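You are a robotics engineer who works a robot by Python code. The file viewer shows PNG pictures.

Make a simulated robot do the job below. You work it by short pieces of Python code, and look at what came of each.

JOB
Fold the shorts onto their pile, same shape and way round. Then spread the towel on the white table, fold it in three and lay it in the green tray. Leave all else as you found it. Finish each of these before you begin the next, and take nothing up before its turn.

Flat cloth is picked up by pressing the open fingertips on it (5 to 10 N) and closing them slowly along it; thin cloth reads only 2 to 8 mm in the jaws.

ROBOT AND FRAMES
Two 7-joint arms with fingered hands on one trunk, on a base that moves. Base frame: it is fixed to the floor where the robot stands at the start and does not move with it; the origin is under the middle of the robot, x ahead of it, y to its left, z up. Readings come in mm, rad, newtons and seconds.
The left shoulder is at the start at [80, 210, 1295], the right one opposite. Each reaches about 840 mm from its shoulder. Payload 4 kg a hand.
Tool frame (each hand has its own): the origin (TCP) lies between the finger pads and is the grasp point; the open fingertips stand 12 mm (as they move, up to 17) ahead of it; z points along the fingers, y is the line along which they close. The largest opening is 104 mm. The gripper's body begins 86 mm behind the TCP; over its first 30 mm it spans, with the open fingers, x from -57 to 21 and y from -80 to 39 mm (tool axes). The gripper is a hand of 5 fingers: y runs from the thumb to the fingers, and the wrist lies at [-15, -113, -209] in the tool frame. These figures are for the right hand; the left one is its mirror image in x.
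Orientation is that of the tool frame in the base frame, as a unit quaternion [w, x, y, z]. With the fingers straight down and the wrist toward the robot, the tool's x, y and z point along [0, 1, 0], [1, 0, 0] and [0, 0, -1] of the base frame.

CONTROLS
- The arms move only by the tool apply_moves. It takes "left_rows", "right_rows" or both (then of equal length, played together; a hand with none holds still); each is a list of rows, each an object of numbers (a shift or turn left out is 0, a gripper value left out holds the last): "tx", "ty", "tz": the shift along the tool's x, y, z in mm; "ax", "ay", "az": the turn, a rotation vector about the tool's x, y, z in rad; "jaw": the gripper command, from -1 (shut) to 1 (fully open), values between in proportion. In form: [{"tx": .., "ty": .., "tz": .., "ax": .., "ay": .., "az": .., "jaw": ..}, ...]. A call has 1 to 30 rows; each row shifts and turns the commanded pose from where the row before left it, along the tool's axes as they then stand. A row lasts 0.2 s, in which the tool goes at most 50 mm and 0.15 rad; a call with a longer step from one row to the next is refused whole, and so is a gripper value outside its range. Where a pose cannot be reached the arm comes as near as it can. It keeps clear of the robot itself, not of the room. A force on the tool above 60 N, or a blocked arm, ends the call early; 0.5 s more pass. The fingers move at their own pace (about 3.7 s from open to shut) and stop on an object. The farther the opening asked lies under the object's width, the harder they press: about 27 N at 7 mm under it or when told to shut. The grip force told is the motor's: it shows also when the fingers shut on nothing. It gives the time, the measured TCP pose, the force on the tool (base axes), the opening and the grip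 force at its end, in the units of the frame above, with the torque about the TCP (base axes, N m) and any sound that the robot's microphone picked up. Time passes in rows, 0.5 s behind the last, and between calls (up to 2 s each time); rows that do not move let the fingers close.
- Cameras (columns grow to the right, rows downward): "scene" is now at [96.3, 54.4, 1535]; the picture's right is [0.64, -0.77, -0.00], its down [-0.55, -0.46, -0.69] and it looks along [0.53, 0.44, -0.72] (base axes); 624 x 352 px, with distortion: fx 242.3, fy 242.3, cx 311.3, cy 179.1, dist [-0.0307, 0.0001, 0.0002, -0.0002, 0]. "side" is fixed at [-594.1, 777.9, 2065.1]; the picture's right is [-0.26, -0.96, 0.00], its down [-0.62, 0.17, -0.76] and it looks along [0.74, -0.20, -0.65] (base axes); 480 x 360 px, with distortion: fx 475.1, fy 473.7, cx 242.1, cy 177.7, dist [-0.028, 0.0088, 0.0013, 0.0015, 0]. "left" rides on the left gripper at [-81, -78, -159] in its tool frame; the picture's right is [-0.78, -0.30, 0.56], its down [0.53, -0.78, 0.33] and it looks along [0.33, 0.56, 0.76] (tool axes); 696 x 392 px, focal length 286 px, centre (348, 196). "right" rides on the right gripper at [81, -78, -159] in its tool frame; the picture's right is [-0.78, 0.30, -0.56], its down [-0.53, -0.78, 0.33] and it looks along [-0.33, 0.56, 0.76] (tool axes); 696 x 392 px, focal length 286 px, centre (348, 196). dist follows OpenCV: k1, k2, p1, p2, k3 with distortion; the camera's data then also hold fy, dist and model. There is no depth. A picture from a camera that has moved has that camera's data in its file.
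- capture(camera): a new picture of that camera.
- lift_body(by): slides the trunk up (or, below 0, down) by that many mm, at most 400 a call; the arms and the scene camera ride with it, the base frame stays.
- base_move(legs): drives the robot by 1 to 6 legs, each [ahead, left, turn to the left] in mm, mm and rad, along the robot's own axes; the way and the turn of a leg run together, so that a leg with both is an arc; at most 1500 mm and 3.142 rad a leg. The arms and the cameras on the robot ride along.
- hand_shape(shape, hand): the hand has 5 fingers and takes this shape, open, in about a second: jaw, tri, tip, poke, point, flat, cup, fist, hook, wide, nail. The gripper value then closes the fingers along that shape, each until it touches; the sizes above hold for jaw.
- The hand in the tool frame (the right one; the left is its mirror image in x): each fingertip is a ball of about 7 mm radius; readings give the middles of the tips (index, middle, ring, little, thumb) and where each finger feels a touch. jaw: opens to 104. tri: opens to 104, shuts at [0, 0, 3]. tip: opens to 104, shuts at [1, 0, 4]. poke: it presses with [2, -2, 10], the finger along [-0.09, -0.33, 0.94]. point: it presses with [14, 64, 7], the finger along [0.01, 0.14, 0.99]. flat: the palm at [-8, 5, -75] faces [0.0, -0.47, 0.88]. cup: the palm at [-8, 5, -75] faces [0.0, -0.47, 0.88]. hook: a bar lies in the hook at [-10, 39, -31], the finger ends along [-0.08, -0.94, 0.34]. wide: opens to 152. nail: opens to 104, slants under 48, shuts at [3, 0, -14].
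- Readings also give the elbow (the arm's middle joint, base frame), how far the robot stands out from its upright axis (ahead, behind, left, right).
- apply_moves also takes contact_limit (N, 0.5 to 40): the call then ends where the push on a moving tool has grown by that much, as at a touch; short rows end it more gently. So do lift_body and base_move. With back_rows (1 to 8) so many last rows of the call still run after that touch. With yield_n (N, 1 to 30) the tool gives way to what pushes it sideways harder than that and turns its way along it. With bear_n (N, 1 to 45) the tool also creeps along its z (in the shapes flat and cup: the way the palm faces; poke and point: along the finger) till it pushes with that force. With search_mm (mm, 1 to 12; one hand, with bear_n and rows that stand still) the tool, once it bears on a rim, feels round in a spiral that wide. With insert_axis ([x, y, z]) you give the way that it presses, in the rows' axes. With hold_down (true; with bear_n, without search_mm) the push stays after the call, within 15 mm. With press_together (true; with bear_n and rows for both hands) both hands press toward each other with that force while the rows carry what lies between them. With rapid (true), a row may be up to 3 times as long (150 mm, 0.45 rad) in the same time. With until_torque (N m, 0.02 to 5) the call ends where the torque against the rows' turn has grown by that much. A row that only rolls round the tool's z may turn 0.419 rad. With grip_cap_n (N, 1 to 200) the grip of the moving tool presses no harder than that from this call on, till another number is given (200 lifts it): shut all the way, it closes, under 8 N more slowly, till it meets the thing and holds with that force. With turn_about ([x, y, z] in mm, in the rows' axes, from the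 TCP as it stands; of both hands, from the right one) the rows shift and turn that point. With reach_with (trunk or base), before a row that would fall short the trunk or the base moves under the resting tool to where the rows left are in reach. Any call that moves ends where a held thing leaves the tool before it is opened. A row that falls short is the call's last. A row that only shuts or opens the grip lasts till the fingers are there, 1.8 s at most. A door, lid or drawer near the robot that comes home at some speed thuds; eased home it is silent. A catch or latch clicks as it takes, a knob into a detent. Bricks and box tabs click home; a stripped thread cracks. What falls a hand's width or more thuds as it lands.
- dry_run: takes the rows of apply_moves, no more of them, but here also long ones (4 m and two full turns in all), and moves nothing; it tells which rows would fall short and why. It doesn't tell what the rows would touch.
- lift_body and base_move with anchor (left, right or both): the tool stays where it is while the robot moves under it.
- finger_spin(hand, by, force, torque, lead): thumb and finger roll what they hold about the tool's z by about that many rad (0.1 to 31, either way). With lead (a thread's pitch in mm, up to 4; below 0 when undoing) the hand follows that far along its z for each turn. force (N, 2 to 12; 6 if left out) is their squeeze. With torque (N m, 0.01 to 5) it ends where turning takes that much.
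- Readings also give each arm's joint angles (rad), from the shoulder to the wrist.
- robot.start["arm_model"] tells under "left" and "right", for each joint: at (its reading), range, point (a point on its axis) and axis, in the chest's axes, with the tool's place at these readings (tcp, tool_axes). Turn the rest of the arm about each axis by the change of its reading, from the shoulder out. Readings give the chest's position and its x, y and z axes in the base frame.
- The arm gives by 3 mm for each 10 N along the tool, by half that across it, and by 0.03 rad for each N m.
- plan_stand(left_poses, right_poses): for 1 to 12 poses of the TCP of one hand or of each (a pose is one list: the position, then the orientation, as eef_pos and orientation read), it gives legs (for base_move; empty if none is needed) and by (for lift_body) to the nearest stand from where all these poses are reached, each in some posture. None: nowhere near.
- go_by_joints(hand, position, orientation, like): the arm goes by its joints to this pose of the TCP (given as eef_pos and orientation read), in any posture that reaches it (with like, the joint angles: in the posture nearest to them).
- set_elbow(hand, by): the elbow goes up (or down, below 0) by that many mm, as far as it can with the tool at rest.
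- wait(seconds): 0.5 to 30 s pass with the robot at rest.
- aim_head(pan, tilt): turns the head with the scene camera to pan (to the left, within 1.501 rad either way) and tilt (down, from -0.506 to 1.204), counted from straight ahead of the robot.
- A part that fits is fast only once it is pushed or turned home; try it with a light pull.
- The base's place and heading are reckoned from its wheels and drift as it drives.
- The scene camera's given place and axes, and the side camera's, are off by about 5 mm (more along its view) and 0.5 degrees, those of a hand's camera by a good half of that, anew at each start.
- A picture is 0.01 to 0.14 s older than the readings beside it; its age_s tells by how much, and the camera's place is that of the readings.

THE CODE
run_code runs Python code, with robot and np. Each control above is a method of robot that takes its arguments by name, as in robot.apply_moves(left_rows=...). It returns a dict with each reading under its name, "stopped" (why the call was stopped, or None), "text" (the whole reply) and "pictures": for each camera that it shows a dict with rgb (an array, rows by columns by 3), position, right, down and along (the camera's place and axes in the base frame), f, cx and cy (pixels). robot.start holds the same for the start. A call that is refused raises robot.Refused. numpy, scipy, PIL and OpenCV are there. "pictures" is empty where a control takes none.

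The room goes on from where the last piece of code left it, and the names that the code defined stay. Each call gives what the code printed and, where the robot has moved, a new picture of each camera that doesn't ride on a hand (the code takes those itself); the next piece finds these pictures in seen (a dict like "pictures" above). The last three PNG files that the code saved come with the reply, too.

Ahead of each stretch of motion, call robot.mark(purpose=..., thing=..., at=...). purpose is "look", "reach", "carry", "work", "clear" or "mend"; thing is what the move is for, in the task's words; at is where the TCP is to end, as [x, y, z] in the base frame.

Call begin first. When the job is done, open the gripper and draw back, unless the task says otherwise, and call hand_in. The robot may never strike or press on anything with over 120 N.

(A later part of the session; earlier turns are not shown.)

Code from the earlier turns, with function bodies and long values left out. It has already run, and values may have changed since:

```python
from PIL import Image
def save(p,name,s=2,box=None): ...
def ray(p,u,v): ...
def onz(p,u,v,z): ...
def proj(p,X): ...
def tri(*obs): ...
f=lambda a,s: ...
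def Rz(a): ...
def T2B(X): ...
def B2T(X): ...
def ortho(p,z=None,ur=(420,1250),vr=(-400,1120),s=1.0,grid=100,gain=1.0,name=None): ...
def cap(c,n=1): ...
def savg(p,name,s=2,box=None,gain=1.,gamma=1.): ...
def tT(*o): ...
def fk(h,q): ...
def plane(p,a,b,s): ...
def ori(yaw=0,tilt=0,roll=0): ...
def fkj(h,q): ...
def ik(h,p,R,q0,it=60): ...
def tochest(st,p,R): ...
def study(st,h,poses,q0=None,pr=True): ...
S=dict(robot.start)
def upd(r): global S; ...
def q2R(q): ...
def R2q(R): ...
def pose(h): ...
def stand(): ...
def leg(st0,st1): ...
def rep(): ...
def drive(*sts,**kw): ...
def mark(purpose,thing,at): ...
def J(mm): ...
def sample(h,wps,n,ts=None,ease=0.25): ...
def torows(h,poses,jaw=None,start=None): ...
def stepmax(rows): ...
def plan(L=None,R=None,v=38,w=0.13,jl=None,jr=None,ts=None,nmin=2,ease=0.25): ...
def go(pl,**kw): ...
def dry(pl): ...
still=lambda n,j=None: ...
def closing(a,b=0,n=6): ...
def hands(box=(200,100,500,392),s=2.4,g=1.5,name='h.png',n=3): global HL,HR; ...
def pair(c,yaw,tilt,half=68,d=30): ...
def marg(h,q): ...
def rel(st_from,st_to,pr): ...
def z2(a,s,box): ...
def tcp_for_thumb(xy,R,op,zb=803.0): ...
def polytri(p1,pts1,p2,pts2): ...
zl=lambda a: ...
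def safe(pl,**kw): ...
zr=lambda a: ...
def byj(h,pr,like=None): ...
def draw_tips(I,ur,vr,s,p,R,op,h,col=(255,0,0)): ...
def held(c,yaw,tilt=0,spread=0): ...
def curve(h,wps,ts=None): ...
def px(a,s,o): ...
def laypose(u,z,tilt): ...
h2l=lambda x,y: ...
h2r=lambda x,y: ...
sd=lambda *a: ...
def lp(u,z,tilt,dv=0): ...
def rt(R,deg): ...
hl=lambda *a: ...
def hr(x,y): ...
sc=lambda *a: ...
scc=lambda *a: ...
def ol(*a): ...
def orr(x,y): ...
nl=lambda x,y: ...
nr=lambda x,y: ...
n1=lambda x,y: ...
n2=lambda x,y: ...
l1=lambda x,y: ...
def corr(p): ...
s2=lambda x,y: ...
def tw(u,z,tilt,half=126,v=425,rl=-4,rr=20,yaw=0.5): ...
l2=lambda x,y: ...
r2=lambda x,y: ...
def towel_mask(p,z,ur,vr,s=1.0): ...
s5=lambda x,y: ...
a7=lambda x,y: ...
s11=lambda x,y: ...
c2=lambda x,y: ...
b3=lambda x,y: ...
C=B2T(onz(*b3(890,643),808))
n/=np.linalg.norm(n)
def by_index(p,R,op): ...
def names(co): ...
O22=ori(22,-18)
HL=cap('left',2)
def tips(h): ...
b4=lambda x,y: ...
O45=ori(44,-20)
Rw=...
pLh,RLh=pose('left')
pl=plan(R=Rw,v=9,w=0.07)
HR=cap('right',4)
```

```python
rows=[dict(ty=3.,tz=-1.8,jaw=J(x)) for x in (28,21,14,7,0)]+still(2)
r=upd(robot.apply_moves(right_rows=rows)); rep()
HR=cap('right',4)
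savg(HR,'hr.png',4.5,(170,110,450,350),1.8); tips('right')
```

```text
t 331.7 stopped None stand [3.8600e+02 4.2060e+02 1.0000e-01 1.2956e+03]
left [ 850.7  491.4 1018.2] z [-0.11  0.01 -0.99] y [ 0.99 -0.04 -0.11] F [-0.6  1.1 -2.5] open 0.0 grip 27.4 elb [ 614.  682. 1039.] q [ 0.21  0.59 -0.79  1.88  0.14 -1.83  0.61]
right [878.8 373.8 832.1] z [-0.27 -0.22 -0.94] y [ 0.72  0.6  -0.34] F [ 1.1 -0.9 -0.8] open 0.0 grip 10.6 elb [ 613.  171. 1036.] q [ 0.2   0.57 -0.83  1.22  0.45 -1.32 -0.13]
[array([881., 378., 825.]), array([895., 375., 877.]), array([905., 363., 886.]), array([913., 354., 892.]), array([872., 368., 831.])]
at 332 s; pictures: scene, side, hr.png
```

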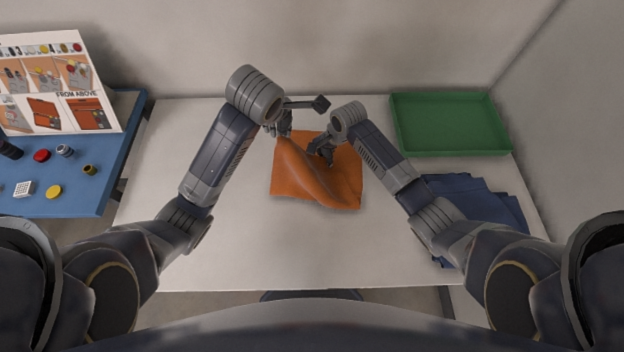

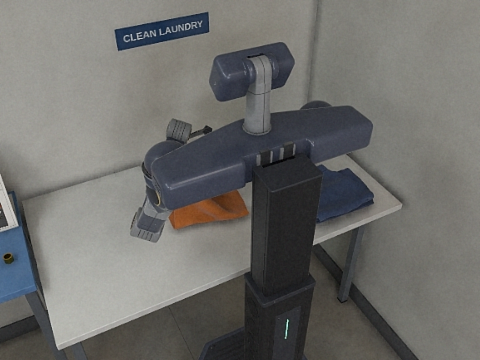

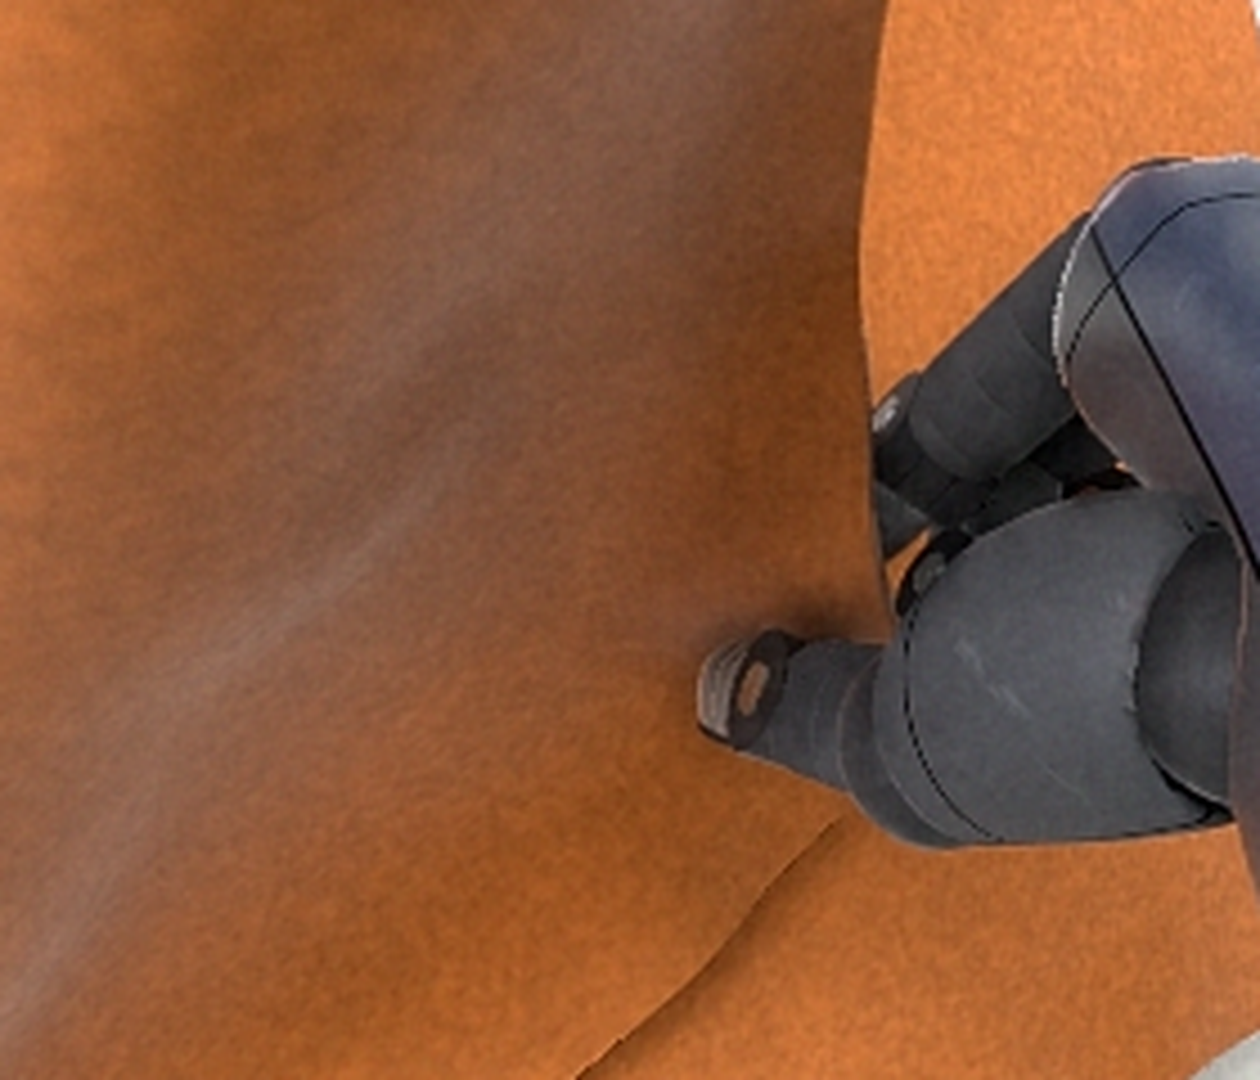

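```python
Fc=np.array([1028,391.5,0.]); AY=-5.5
def TP(s_,lat,z): return Fc+Rz(np.radians(AY))@np.array([-s_,lat,0.])+[0,0,z]
mark('mend','towel',TP(185,0,1100))
Lw=[(TP(186,108,1045),ori(-3,-4)),(TP(185,116,1112),ori(AY,0))]
Rw=[(np.array([862,335,905.]),ori(28,-14)),(TP(186,-100,1010),ori(14,-6)),(TP(185,-110,1084),ori(8,0))]
pl=plan(L=Lw,R=Rw,v=20,w=0.08); print(len(pl['left_rows']))
PL=sample('left',Lw,12);PR=sample('right',Rw,12); print([int(np.linalg.norm(a_[0]-b_[0])) for a_,b_ in zip(PL,PR)])
r=safe(pl); rep()
hands(box=(0,0,696,392),s=1.3,g=1.2)
SC=cap('scene',3); SD=cap('side',3); SCc=corr(SC)
savg(SC,'sc.png',4,(190,40,440,240),1.4)
```

```text
17
[222, 223, 226, 228, 227, 226, 226, 226, 226, 227, 227, 227]
t 335.7 stopped None stand [3.8600e+02 4.2060e+02 1.0000e-01 1.2949e+03]
left [ 854.1  522.8 1112.4] z [ 0. -0. -1.] y [ 1.  -0.1  0. ] F [-3.3 -3.6 -1.5] open 0.0 grip 27.4 elb [ 659.  697. 1073.] q [ 0.25  0.79 -0.66  2.01  0.3  -2.    0.53]
right [ 832.4  301.  1084. ] z [-0. -0. -1.] y [ 0.99  0.14 -0.  ] F [ 1.2  4.2 -0.3] open 0.0 grip 26.7 elb [ 613.  151. 1040.] q [ 0.34  0.61 -0.65  2.12  0.25 -1.95  0.37]
at 337 s; pictures: scene, side, h.png, sc.png
```

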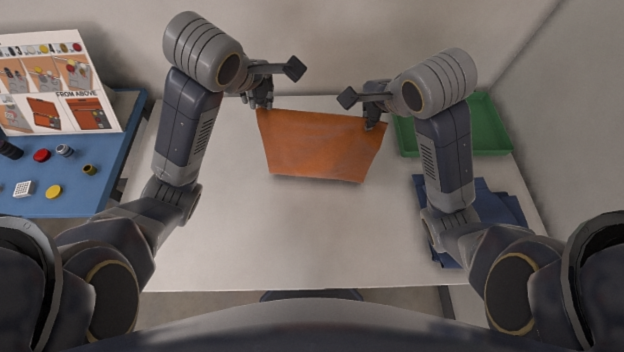

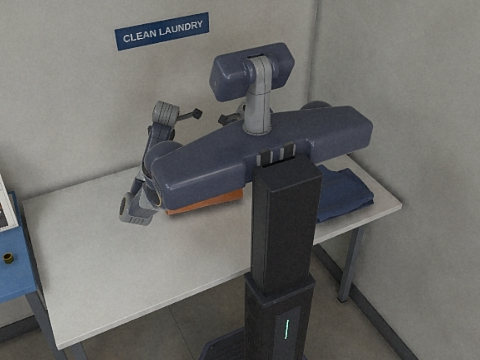

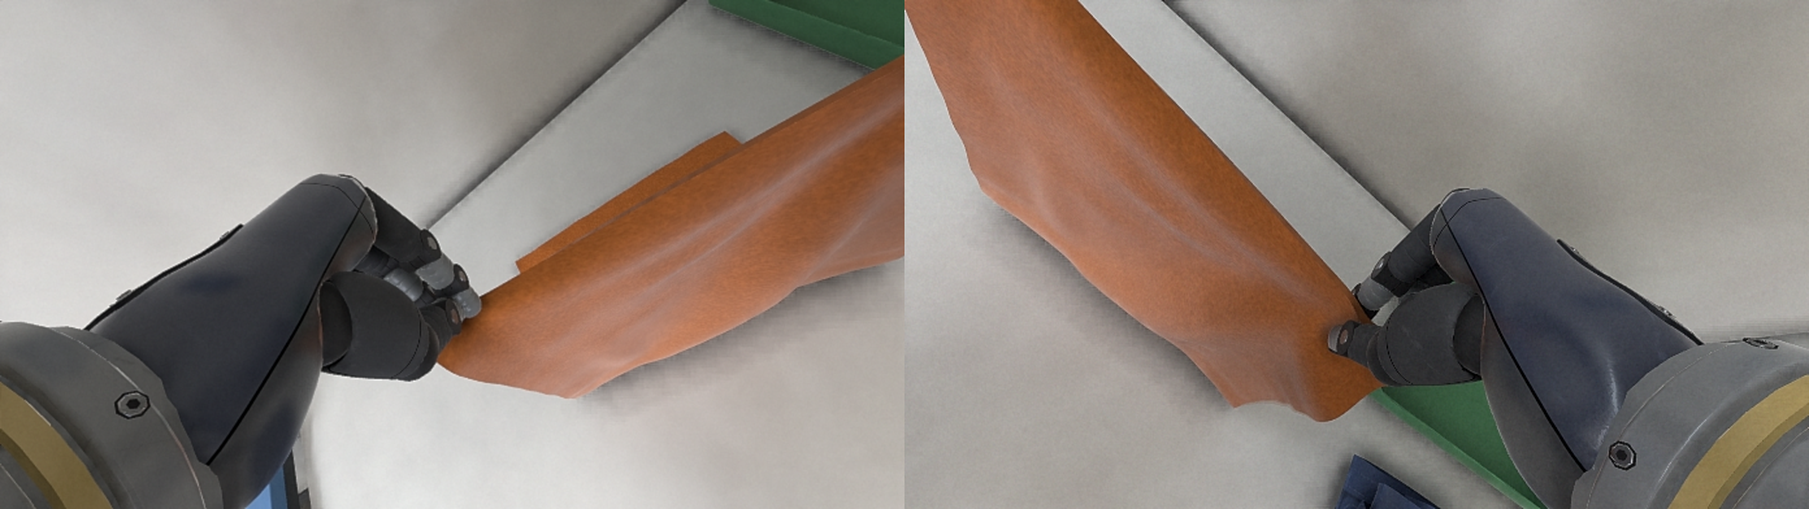

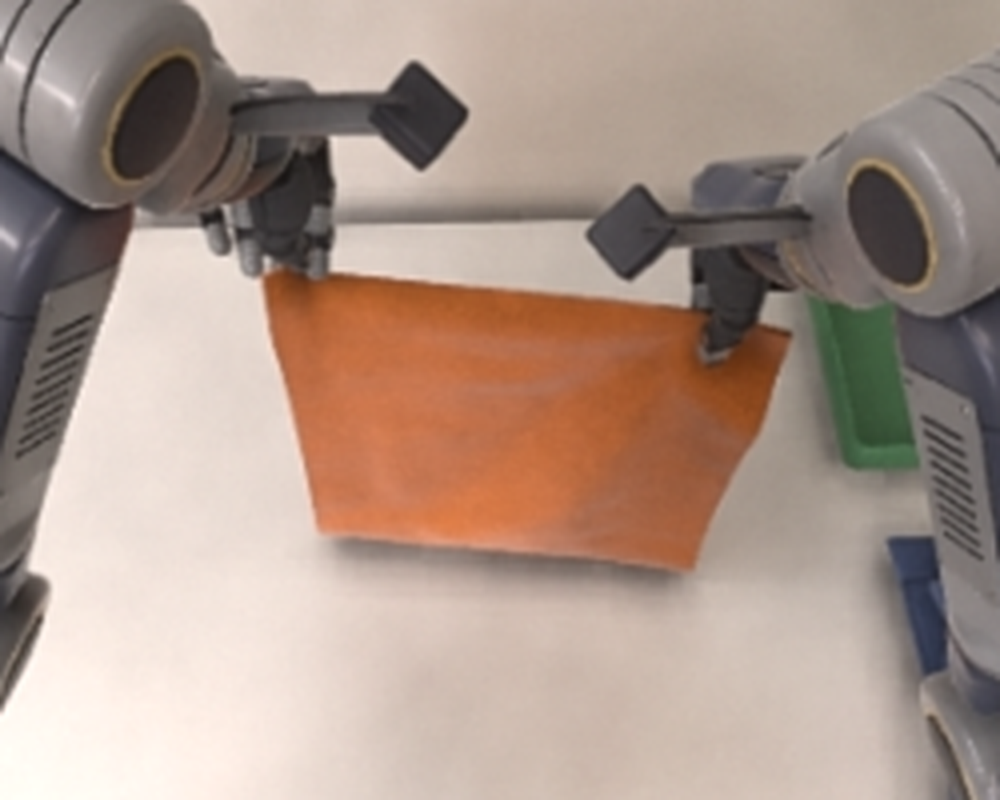

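```python
FL=B2T(onz(*h2l(515,262),804)); FR=B2T(onz(*h2l(724,132),804)); print(FL.round(),FR.round())
s4=lambda x,y:(SCc,*px((x,y),4,(190,40)))
for z_ in (815,830): print([B2T(onz(*s4(*q),z_)).round() for q in ((318,530),(500,551),(693,572))])
print(tT(s4(318,530),h2l(575,398),h2r(982,190)), tT(s4(693,572),h2r(1233,407)))
```

```text
[1045.  538.  804.] [1013.  242.  804.]
[array([855., 560., 815.]), array([837., 411., 815.]), array([818., 257., 815.])]
[array([847., 557., 830.]), array([829., 412., 830.]), array([811., 260., 830.])]
(array([842., 556., 842.]), [1.3, 1.5, 1.5]) (array([812., 263., 827.]), [2.9, 2.9])
at 337 s; pictures: none, as the robot has not moved
```

```python
Fc=np.array([1029,390.5,0.]); AY=-5.8
mark('work','towel',TP(195,0,824))
Lw=[(TP(255,115,1035),ori(AY,-4)),(TP(328,115,945),ori(AY,-10))]
Rw=[(TP(260,-106,1005),ori(8,-4)),(TP(338,-106,912),ori(8,-10))]
r=safe(plan(L=Lw,R=Rw,v=22,w=0.08)); rep()
SC=cap('scene',2); SCc=corr(SC); savg(SC,'sc.png',4,(190,80,440,280),1.4)
Lw=[(TP(310,115,922),ori(AY,-10)),(TP(255,115,893),ori(AY,-10)),(TP(208,115,856),ori(AY,-10))]
Rw=[(TP(320,-106,895),ori(8,-12)),(TP(270,-106,876),ori(8,-16)),(TP(228,-106,850),ori(8,-20))]
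if r and not r['stopped']: r=safe(plan(L=Lw,R=Rw,v=18,w=0.08)); rep()
hands(box=(0,0,696,392),s=1.3,g=1.2)
SC=cap('scene',3); SCc=corr(SC)
ur=(650,1100);vr=(200,620);s=1.45
A=ortho(SCc,808,ur,vr,s,50,1.4);B=ortho(HL,806,ur,vr,s,50,1.4);C=ortho(HR,806,ur,vr,s,50,1.4)
Image.fromarray(np.hstack([np.array(A),np.array(B),np.array(C)])).save('o.png')
```

```text
t 340.0 stopped None stand [3.8600e+02 4.2060e+02 1.0000e-01 1.2946e+03]
left [713.6 539.  944.9] z [-0.17  0.02 -0.98] y [ 0.98 -0.1  -0.17] F [-1.  -3.6  0. ] open 0.0 grip 26.5 elb [ 394.  606. 1004.] q [ 0.57 -0.21 -0.88  2.24 -0.23 -1.63  0.08]
right [682.5 319.4 911.7] z [-0.17 -0.02 -0.98] y [ 0.97  0.14 -0.17] F [ 1.1  4.  -0.8] open 0.0 grip 27.1 elb [ 329.  265. 1033.] q [ 0.44 -0.46 -0.7   2.24 -0.29 -1.39 -0.02]
t 343.0 stopped None stand [3.8600e+02 4.2060e+02 1.0000e-01 1.2947e+03]
left [834.1 526.3 856.4] z [-0.18  0.02 -0.98] y [ 0.98 -0.1  -0.18] F [-2.6 -5.   3.2] open 0.0 grip 27.0 elb [497. 670. 998.] q [ 0.5   0.19 -0.91  1.68  0.   -1.35  0.33]
right [791.8 308.6 850.8] z [-0.34 -0.04 -0.94] y [ 0.93  0.13 -0.34] F [ 0.5  3.5 -1.4] open 0.0 grip 26.9 elb [488. 187. 996.] q [ 0.48  0.15 -0.81  1.71  0.05 -1.52  0.21]
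at 343 s; pictures: scene, side, sc.png, h.png, o.png
```

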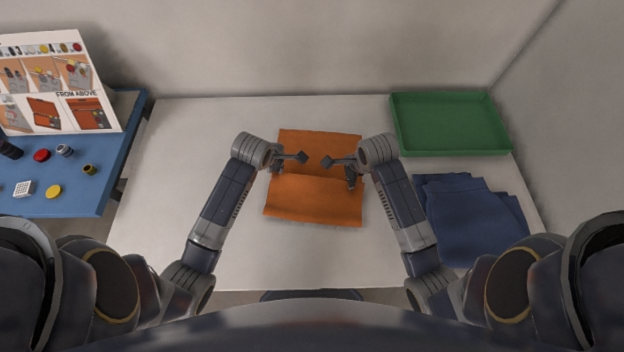

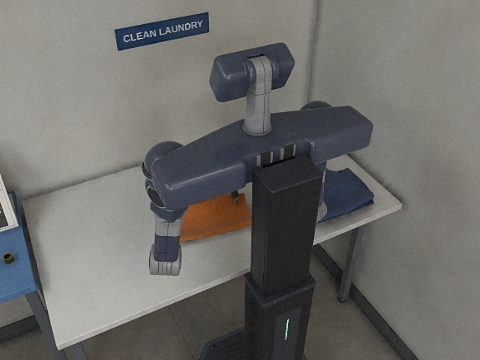

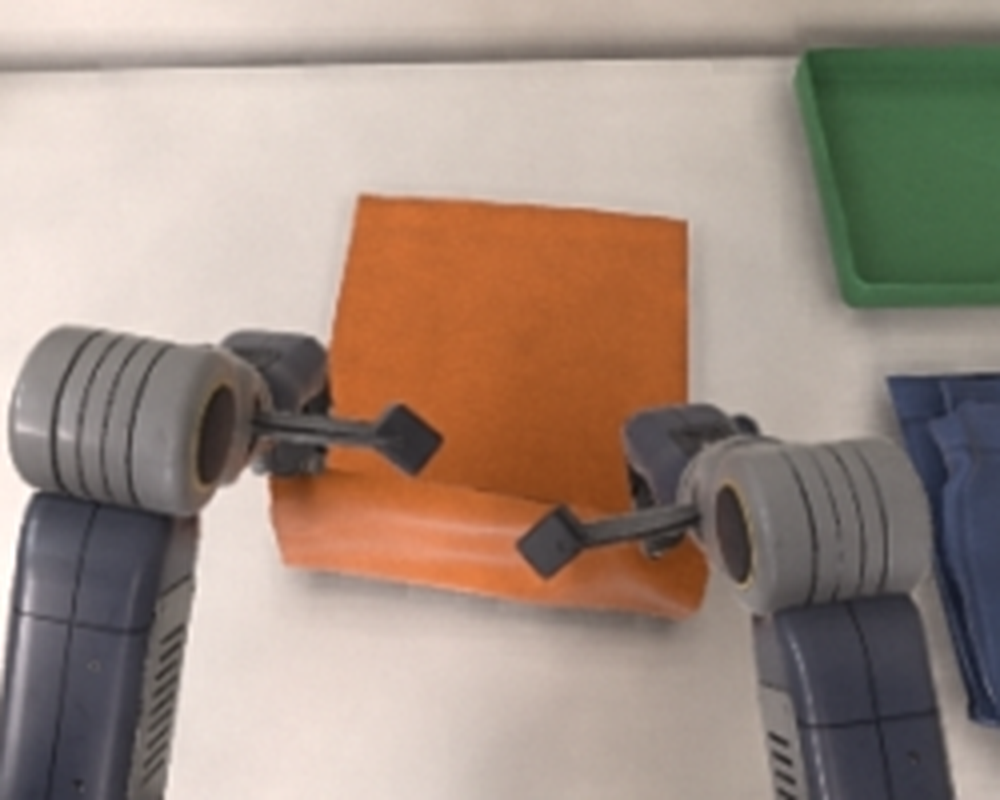

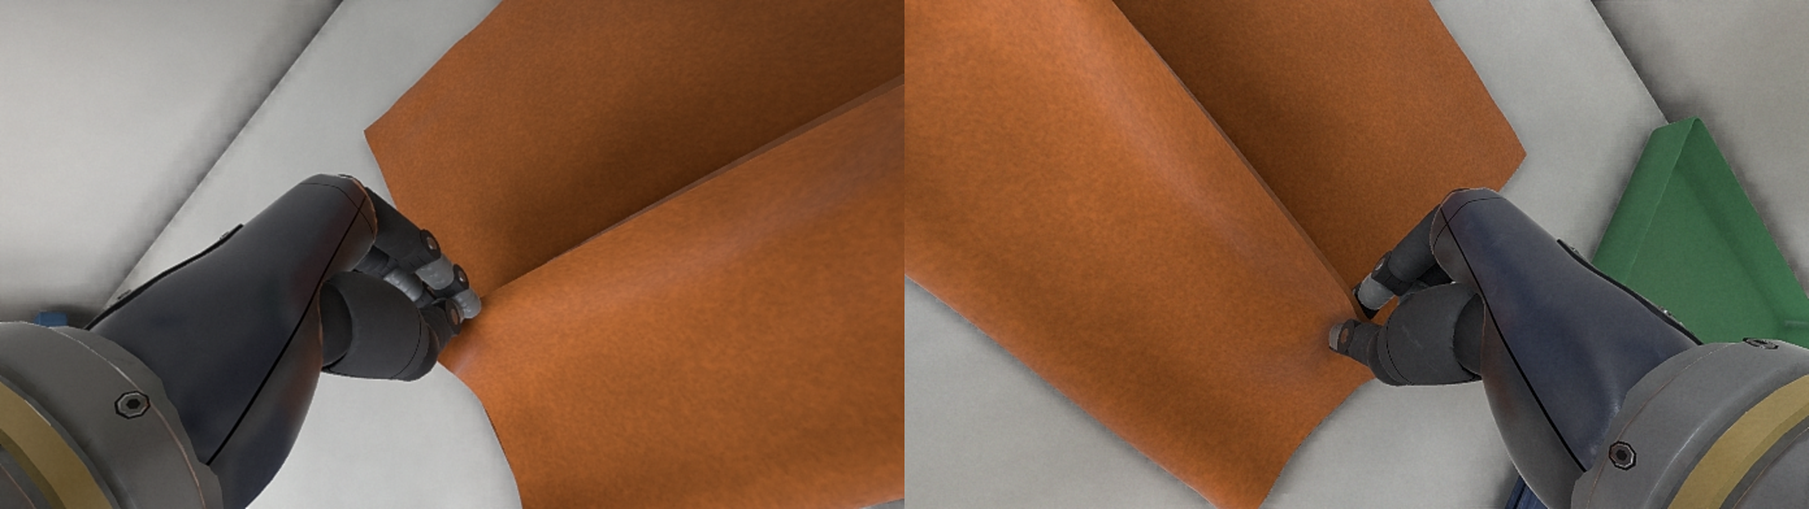

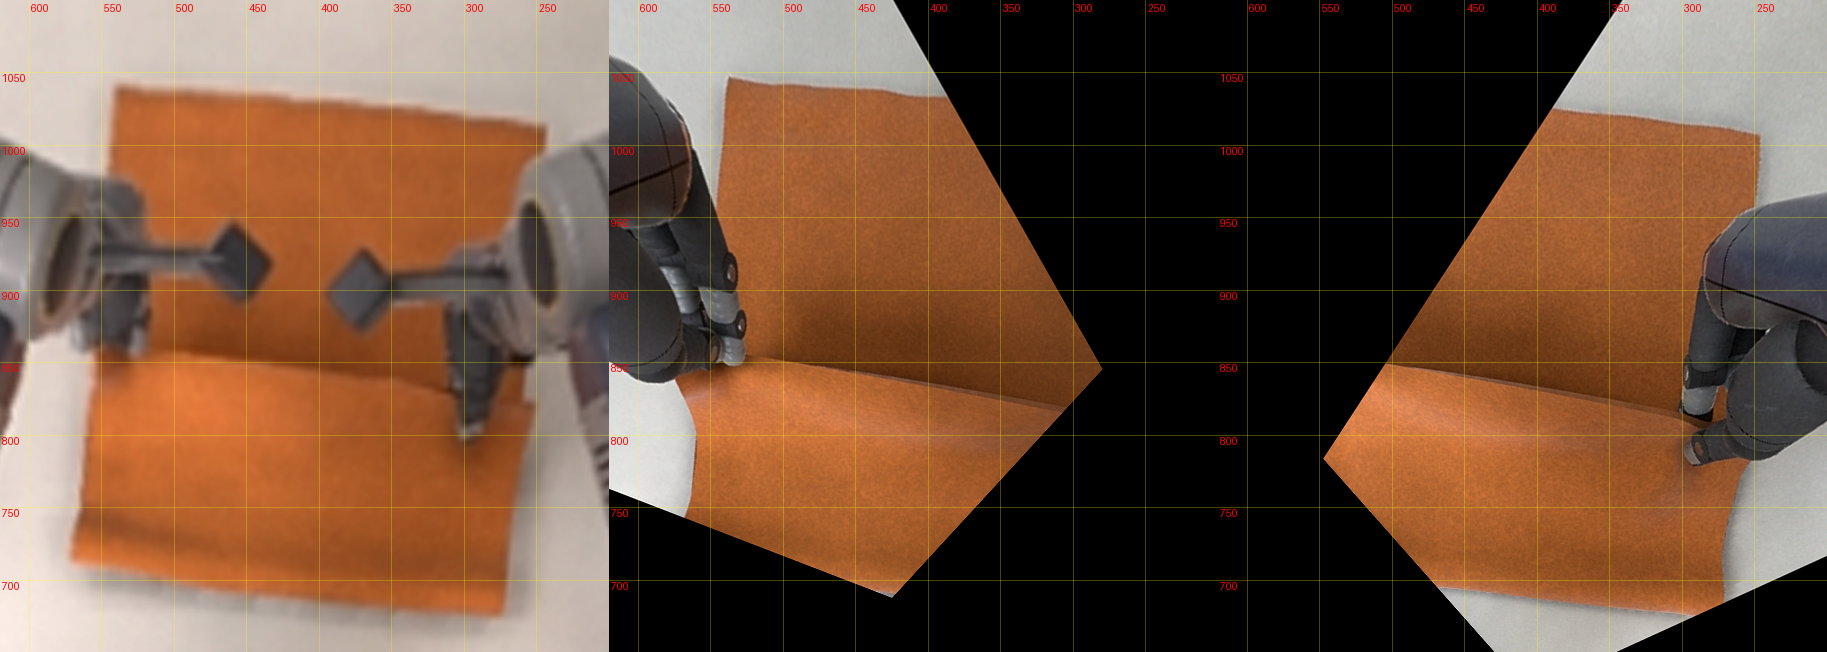

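```python
Lw=[(TP(194,113,838),ori(AY,-8)),(TP(187,113,822),ori(AY,-5))]
Rw=[(TP(214,-103,837),ori(8,-20)),(TP(207,-103,826),ori(8,-20))]
r=safe(plan(L=Lw,R=Rw,v=10,w=0.08)); rep()
mark('clear','towel',TP(150,0,880))
rowsL=[dict(ty=-2.2,jaw=J(x)) for x in (8,15,22,29,36,40)]+still(2)
rowsR=[dict(ty=3.2,tz=-1.6,jaw=J(x)) for x in (8,15,22,29,36,40)]+still(2)
r=upd(robot.apply_moves(left_rows=rowsL,right_rows=rowsR)); rep()
HL=cap('left',3);HR=cap('right',3)
a=np.hstack([HL['rgb'][130:370,270:520],HR['rgb'][130:370,176:426]]); savg({'rgb':a},'h.png',3.7,None,1.5)
tips('left');tips('right')
```

```text
t 344.6 stopped None stand [3.8600e+02 4.2060e+02 1.0000e-01 1.2947e+03]
left [854.7 522.4 821.9] z [-0.09  0.01 -1.  ] y [ 0.99 -0.1  -0.09] F [-2.5 -3.6  1.3] open 0.0 grip 26.7 elb [487. 665. 996.] q [ 0.51  0.15 -0.91  1.56 -0.06 -1.12  0.33]
right [813.2 307.8 825.5] z [-0.34 -0.05 -0.94] y [ 0.93  0.13 -0.34] F [ 1.5  2.6 -0.7] open 0.0 grip 27.0 elb [505. 181. 998.] q [ 0.46  0.21 -0.8   1.57  0.09 -1.43  0.22]
t 346.3 stopped None stand [3.8600e+02 4.2060e+02 1.0000e-01 1.2947e+03]
left [841.8 524.8 822.2] z [-0.09  0.02 -1.  ] y [ 0.99 -0.1  -0.09] F [ 0.4  0.7 -0.3] open 37.4 grip 0.1 elb [469. 655. 995.] q [ 0.53  0.09 -0.9   1.6  -0.09 -1.12  0.29]
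right [834.2 310.3 827.8] z [-0.34 -0.05 -0.94] y [ 0.93  0.13 -0.34] F [ 1.2  0.2 -0.4] open 40.6 grip 0.1 elb [ 529.  172. 1004.] q [ 0.41  0.29 -0.79  1.5   0.14 -1.42  0.26]
[array([868., 516., 815.]), array([869., 533., 816.]), array([872., 550., 820.]), array([876., 564., 832.]), array([814., 528., 822.])]
[array([858., 314., 815.]), array([848., 303., 874.]), array([850., 287., 882.]), array([852., 276., 888.]), array([808., 307., 835.])]
at 346 s; pictures: scene, side, h.png
```

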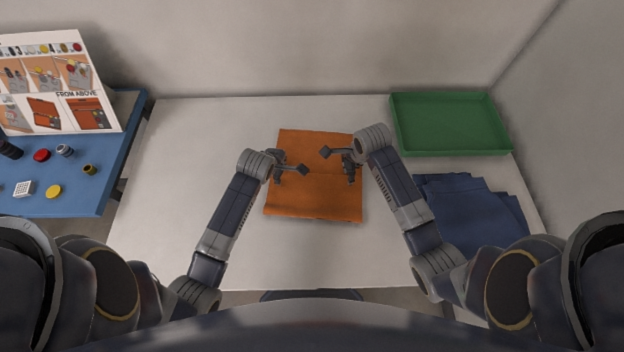

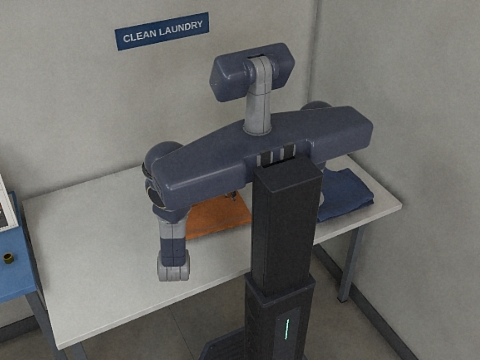

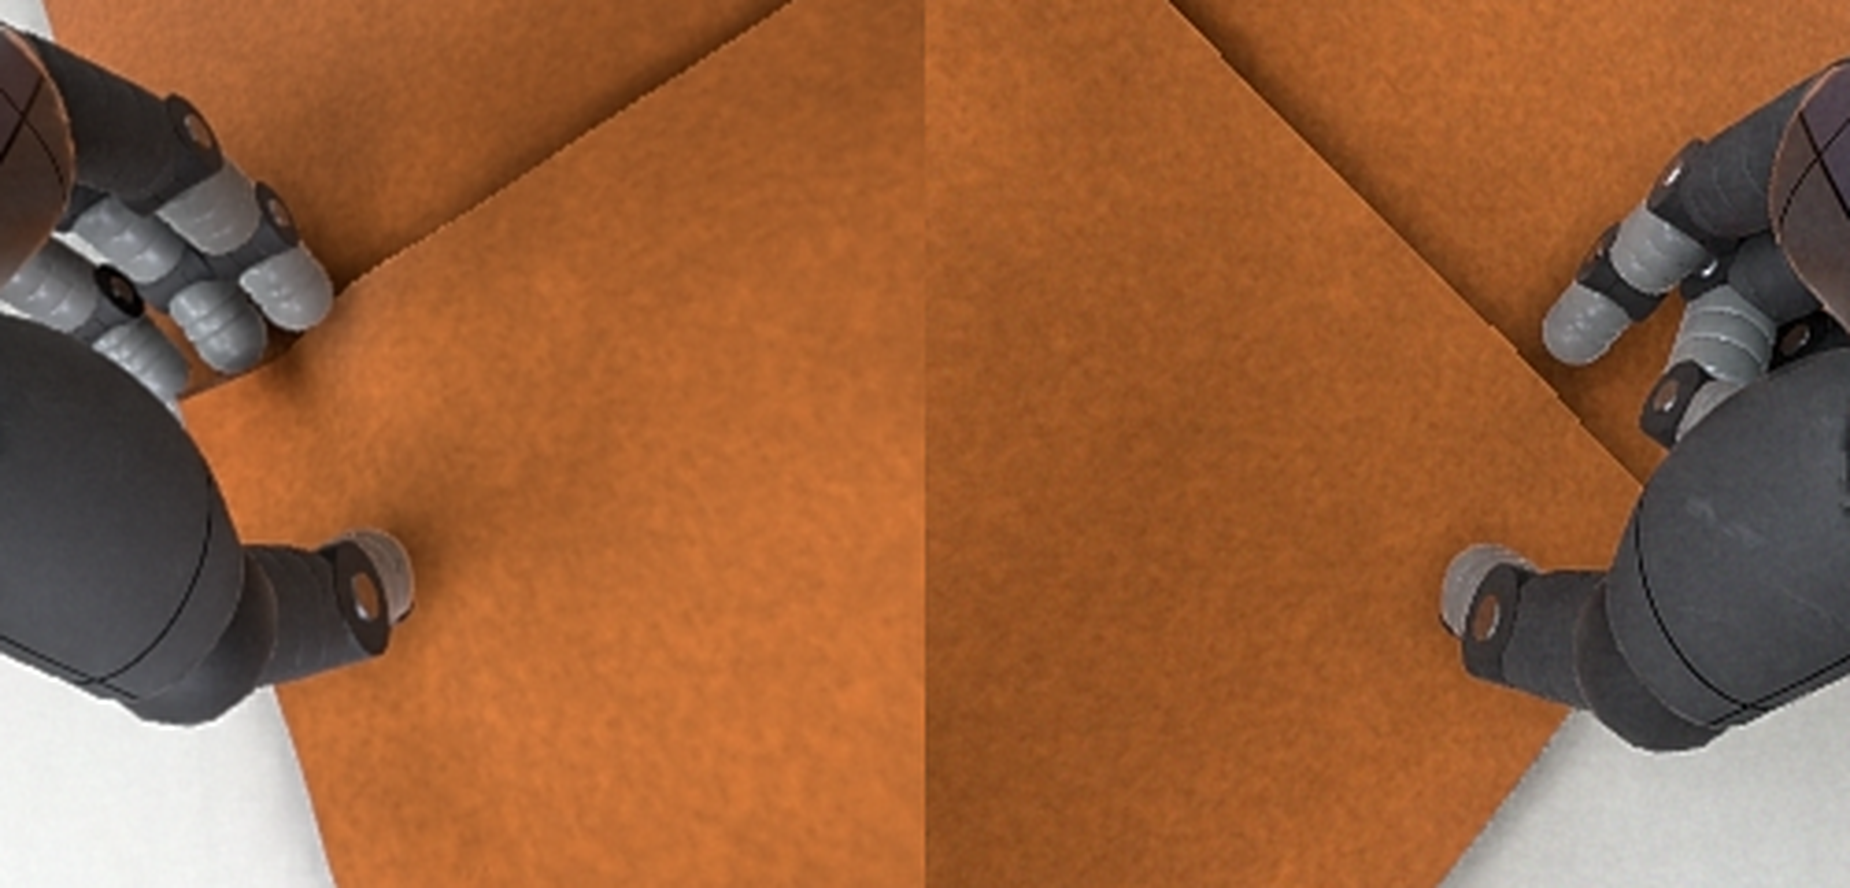

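```python
mark('reach','towel',TP(34,0,815))
Lw=[(TP(190,115,850),ori(AY,-4)),(TP(110,122,878),ori(AY,-1)),(TP(38,127,872),ori(AY,1))]
Rw=[(TP(178,-104,855),ori(6,-16)),(TP(105,-116,878),ori(0,-6)),(TP(38,-127,872),ori(AY,1))]
r=safe(plan(L=Lw,R=Rw,v=24,w=0.09)); rep()
r=upd(robot.hand_shape(shape='tip',hand='left')); print(S['left_fingertips'],S['right_fingertips'])
hands(box=(0,0,696,392),s=1.3,g=1.2)
SC=cap('scene',3); SCc=corr(SC)
ur=(650,1100);vr=(200,620);s=1.45
A=ortho(SCc,808,ur,vr,s,50,1.4);B=ortho(HL,804,ur,vr,s,50,1.4);C=ortho(HR,804,ur,vr,s,50,1.4)
Image.fromarray(np.hstack([np.array(A),np.array(B),np.array(C)])).save('o.png')
```

```text
t 349.1 stopped None stand [3.8600e+02 4.2060e+02 1.0000e-01 1.2956e+03]
left [1003.9  521.2  873. ] z [ 0.02  0.   -1.  ] y [ 0.99 -0.1   0.02] F [-2.3 -0.4  1.1] open 37.4 grip 0.0 elb [ 627.  695. 1049.] q [ 0.27  0.65 -0.86  1.16  0.2  -1.01  0.46]
right [978.3 268.6 871.8] z [ 0.02 -0.01 -1.  ] y [ 0.99 -0.1   0.02] F [-0.4  0.8  0.5] open 40.7 grip 0.0 elb [ 583.  157. 1024.] q [ 0.36  0.49 -0.73  1.32  0.01 -1.11  0.51]
[[0.1, 56.2, 3.0], [9.0, -3.8, -44.8], [25.7, -8.1, -50.1], [35.7, -9.0, -57.3], [0.6, -58.9, 1.0]] [[0.3, 26.8, 4.2], [-9.3, -4.2, -47.6], [-24.9, -6.9, -54.8], [-36.2, -8.0, -61.2], [0.5, -27.5, 2.6]]
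at 350 s; pictures: scene, side, h.png, o.png
```

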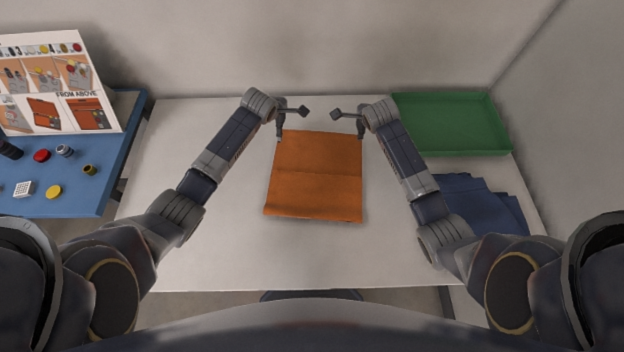

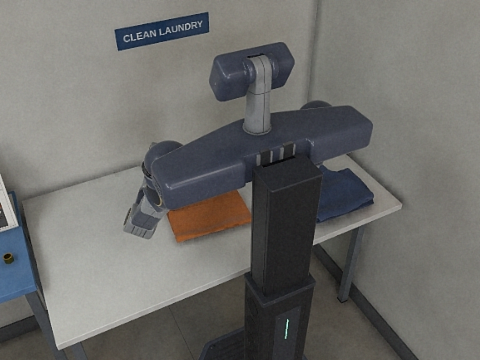

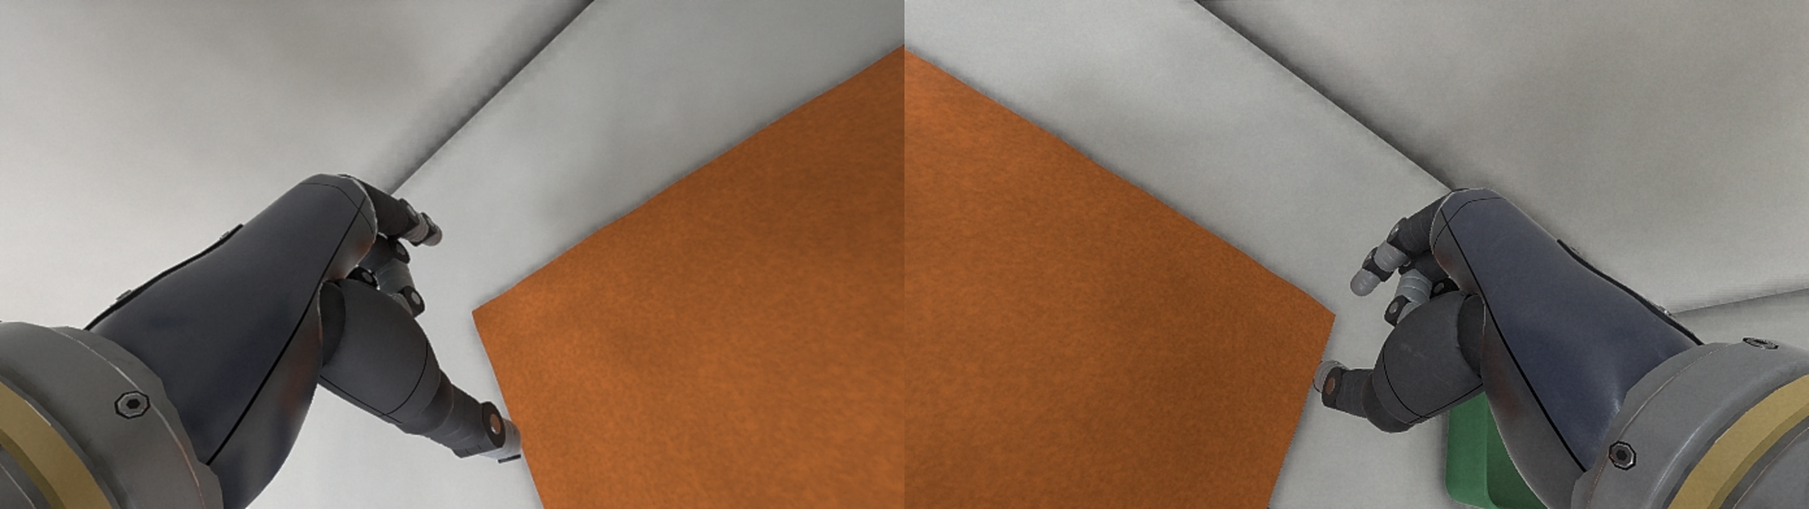

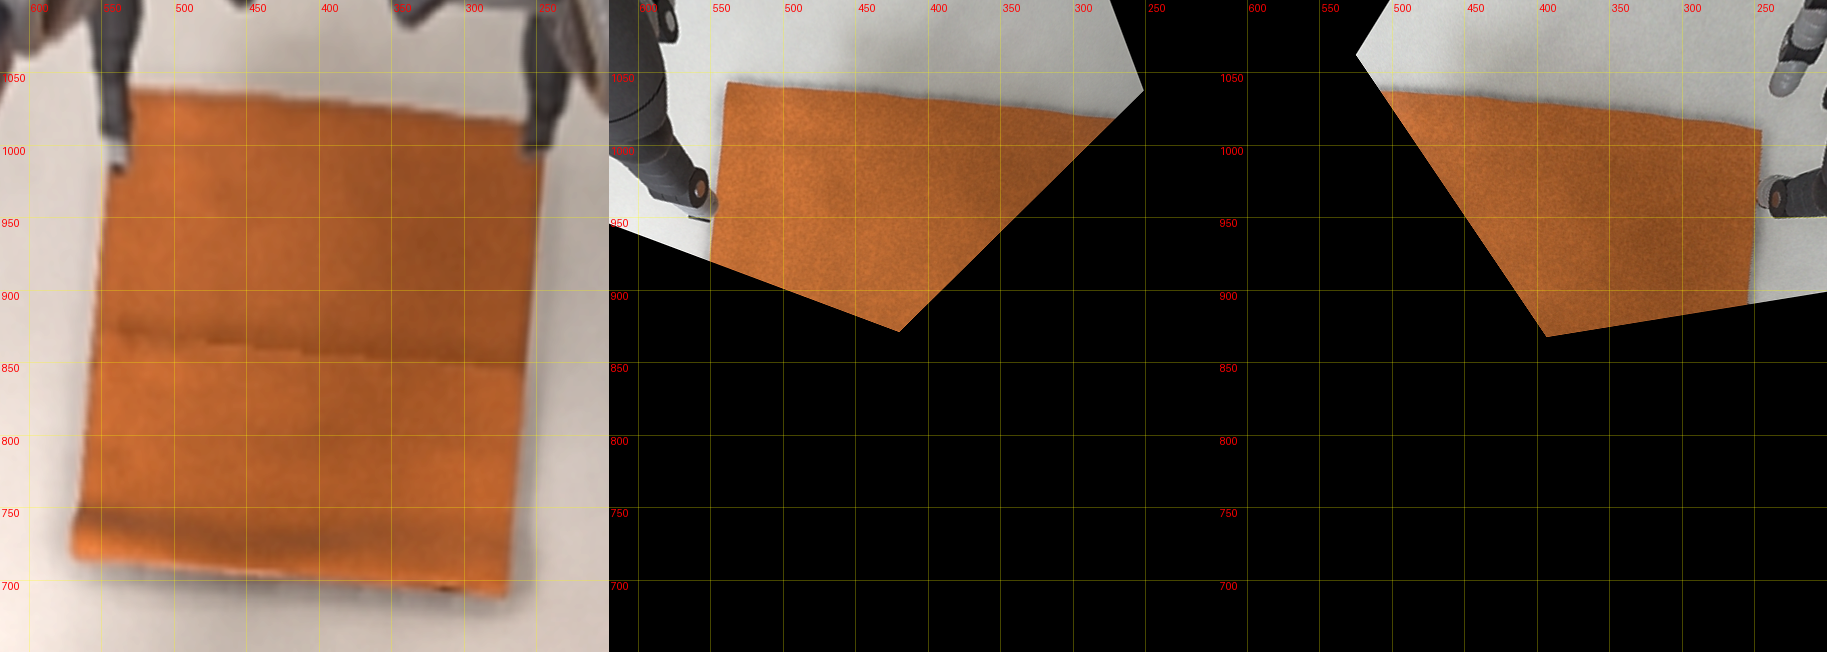

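```python
rep()
hands((0,0,696,392),1.3,1.0)
```

```text
<lambda> (n, j=None)
t 350.0 stopped None stand [3.8600e+02 4.2060e+02 1.0000e-01 1.2956e+03]
left [1003.8  521.3  872.9] z [ 0.02  0.   -1.  ] y [ 0.99 -0.1   0.02] F [-2.3 -0.4  1.3] open 97.2 grip 0.0 elb [ 626.  696. 1049.] q [ 0.27  0.65 -0.86  1.16  0.19 -1.01  0.46]
right [978.2 268.7 871.7] z [ 0.02 -0.01 -1.  ] y [ 0.99 -0.1   0.02] F [-0.4  0.8  0.5] open 40.7 grip 0.0 elb [ 583.  157. 1024.] q [ 0.36  0.49 -0.73  1.32  0.01 -1.11  0.51]
at 350 s; pictures: h.png
```

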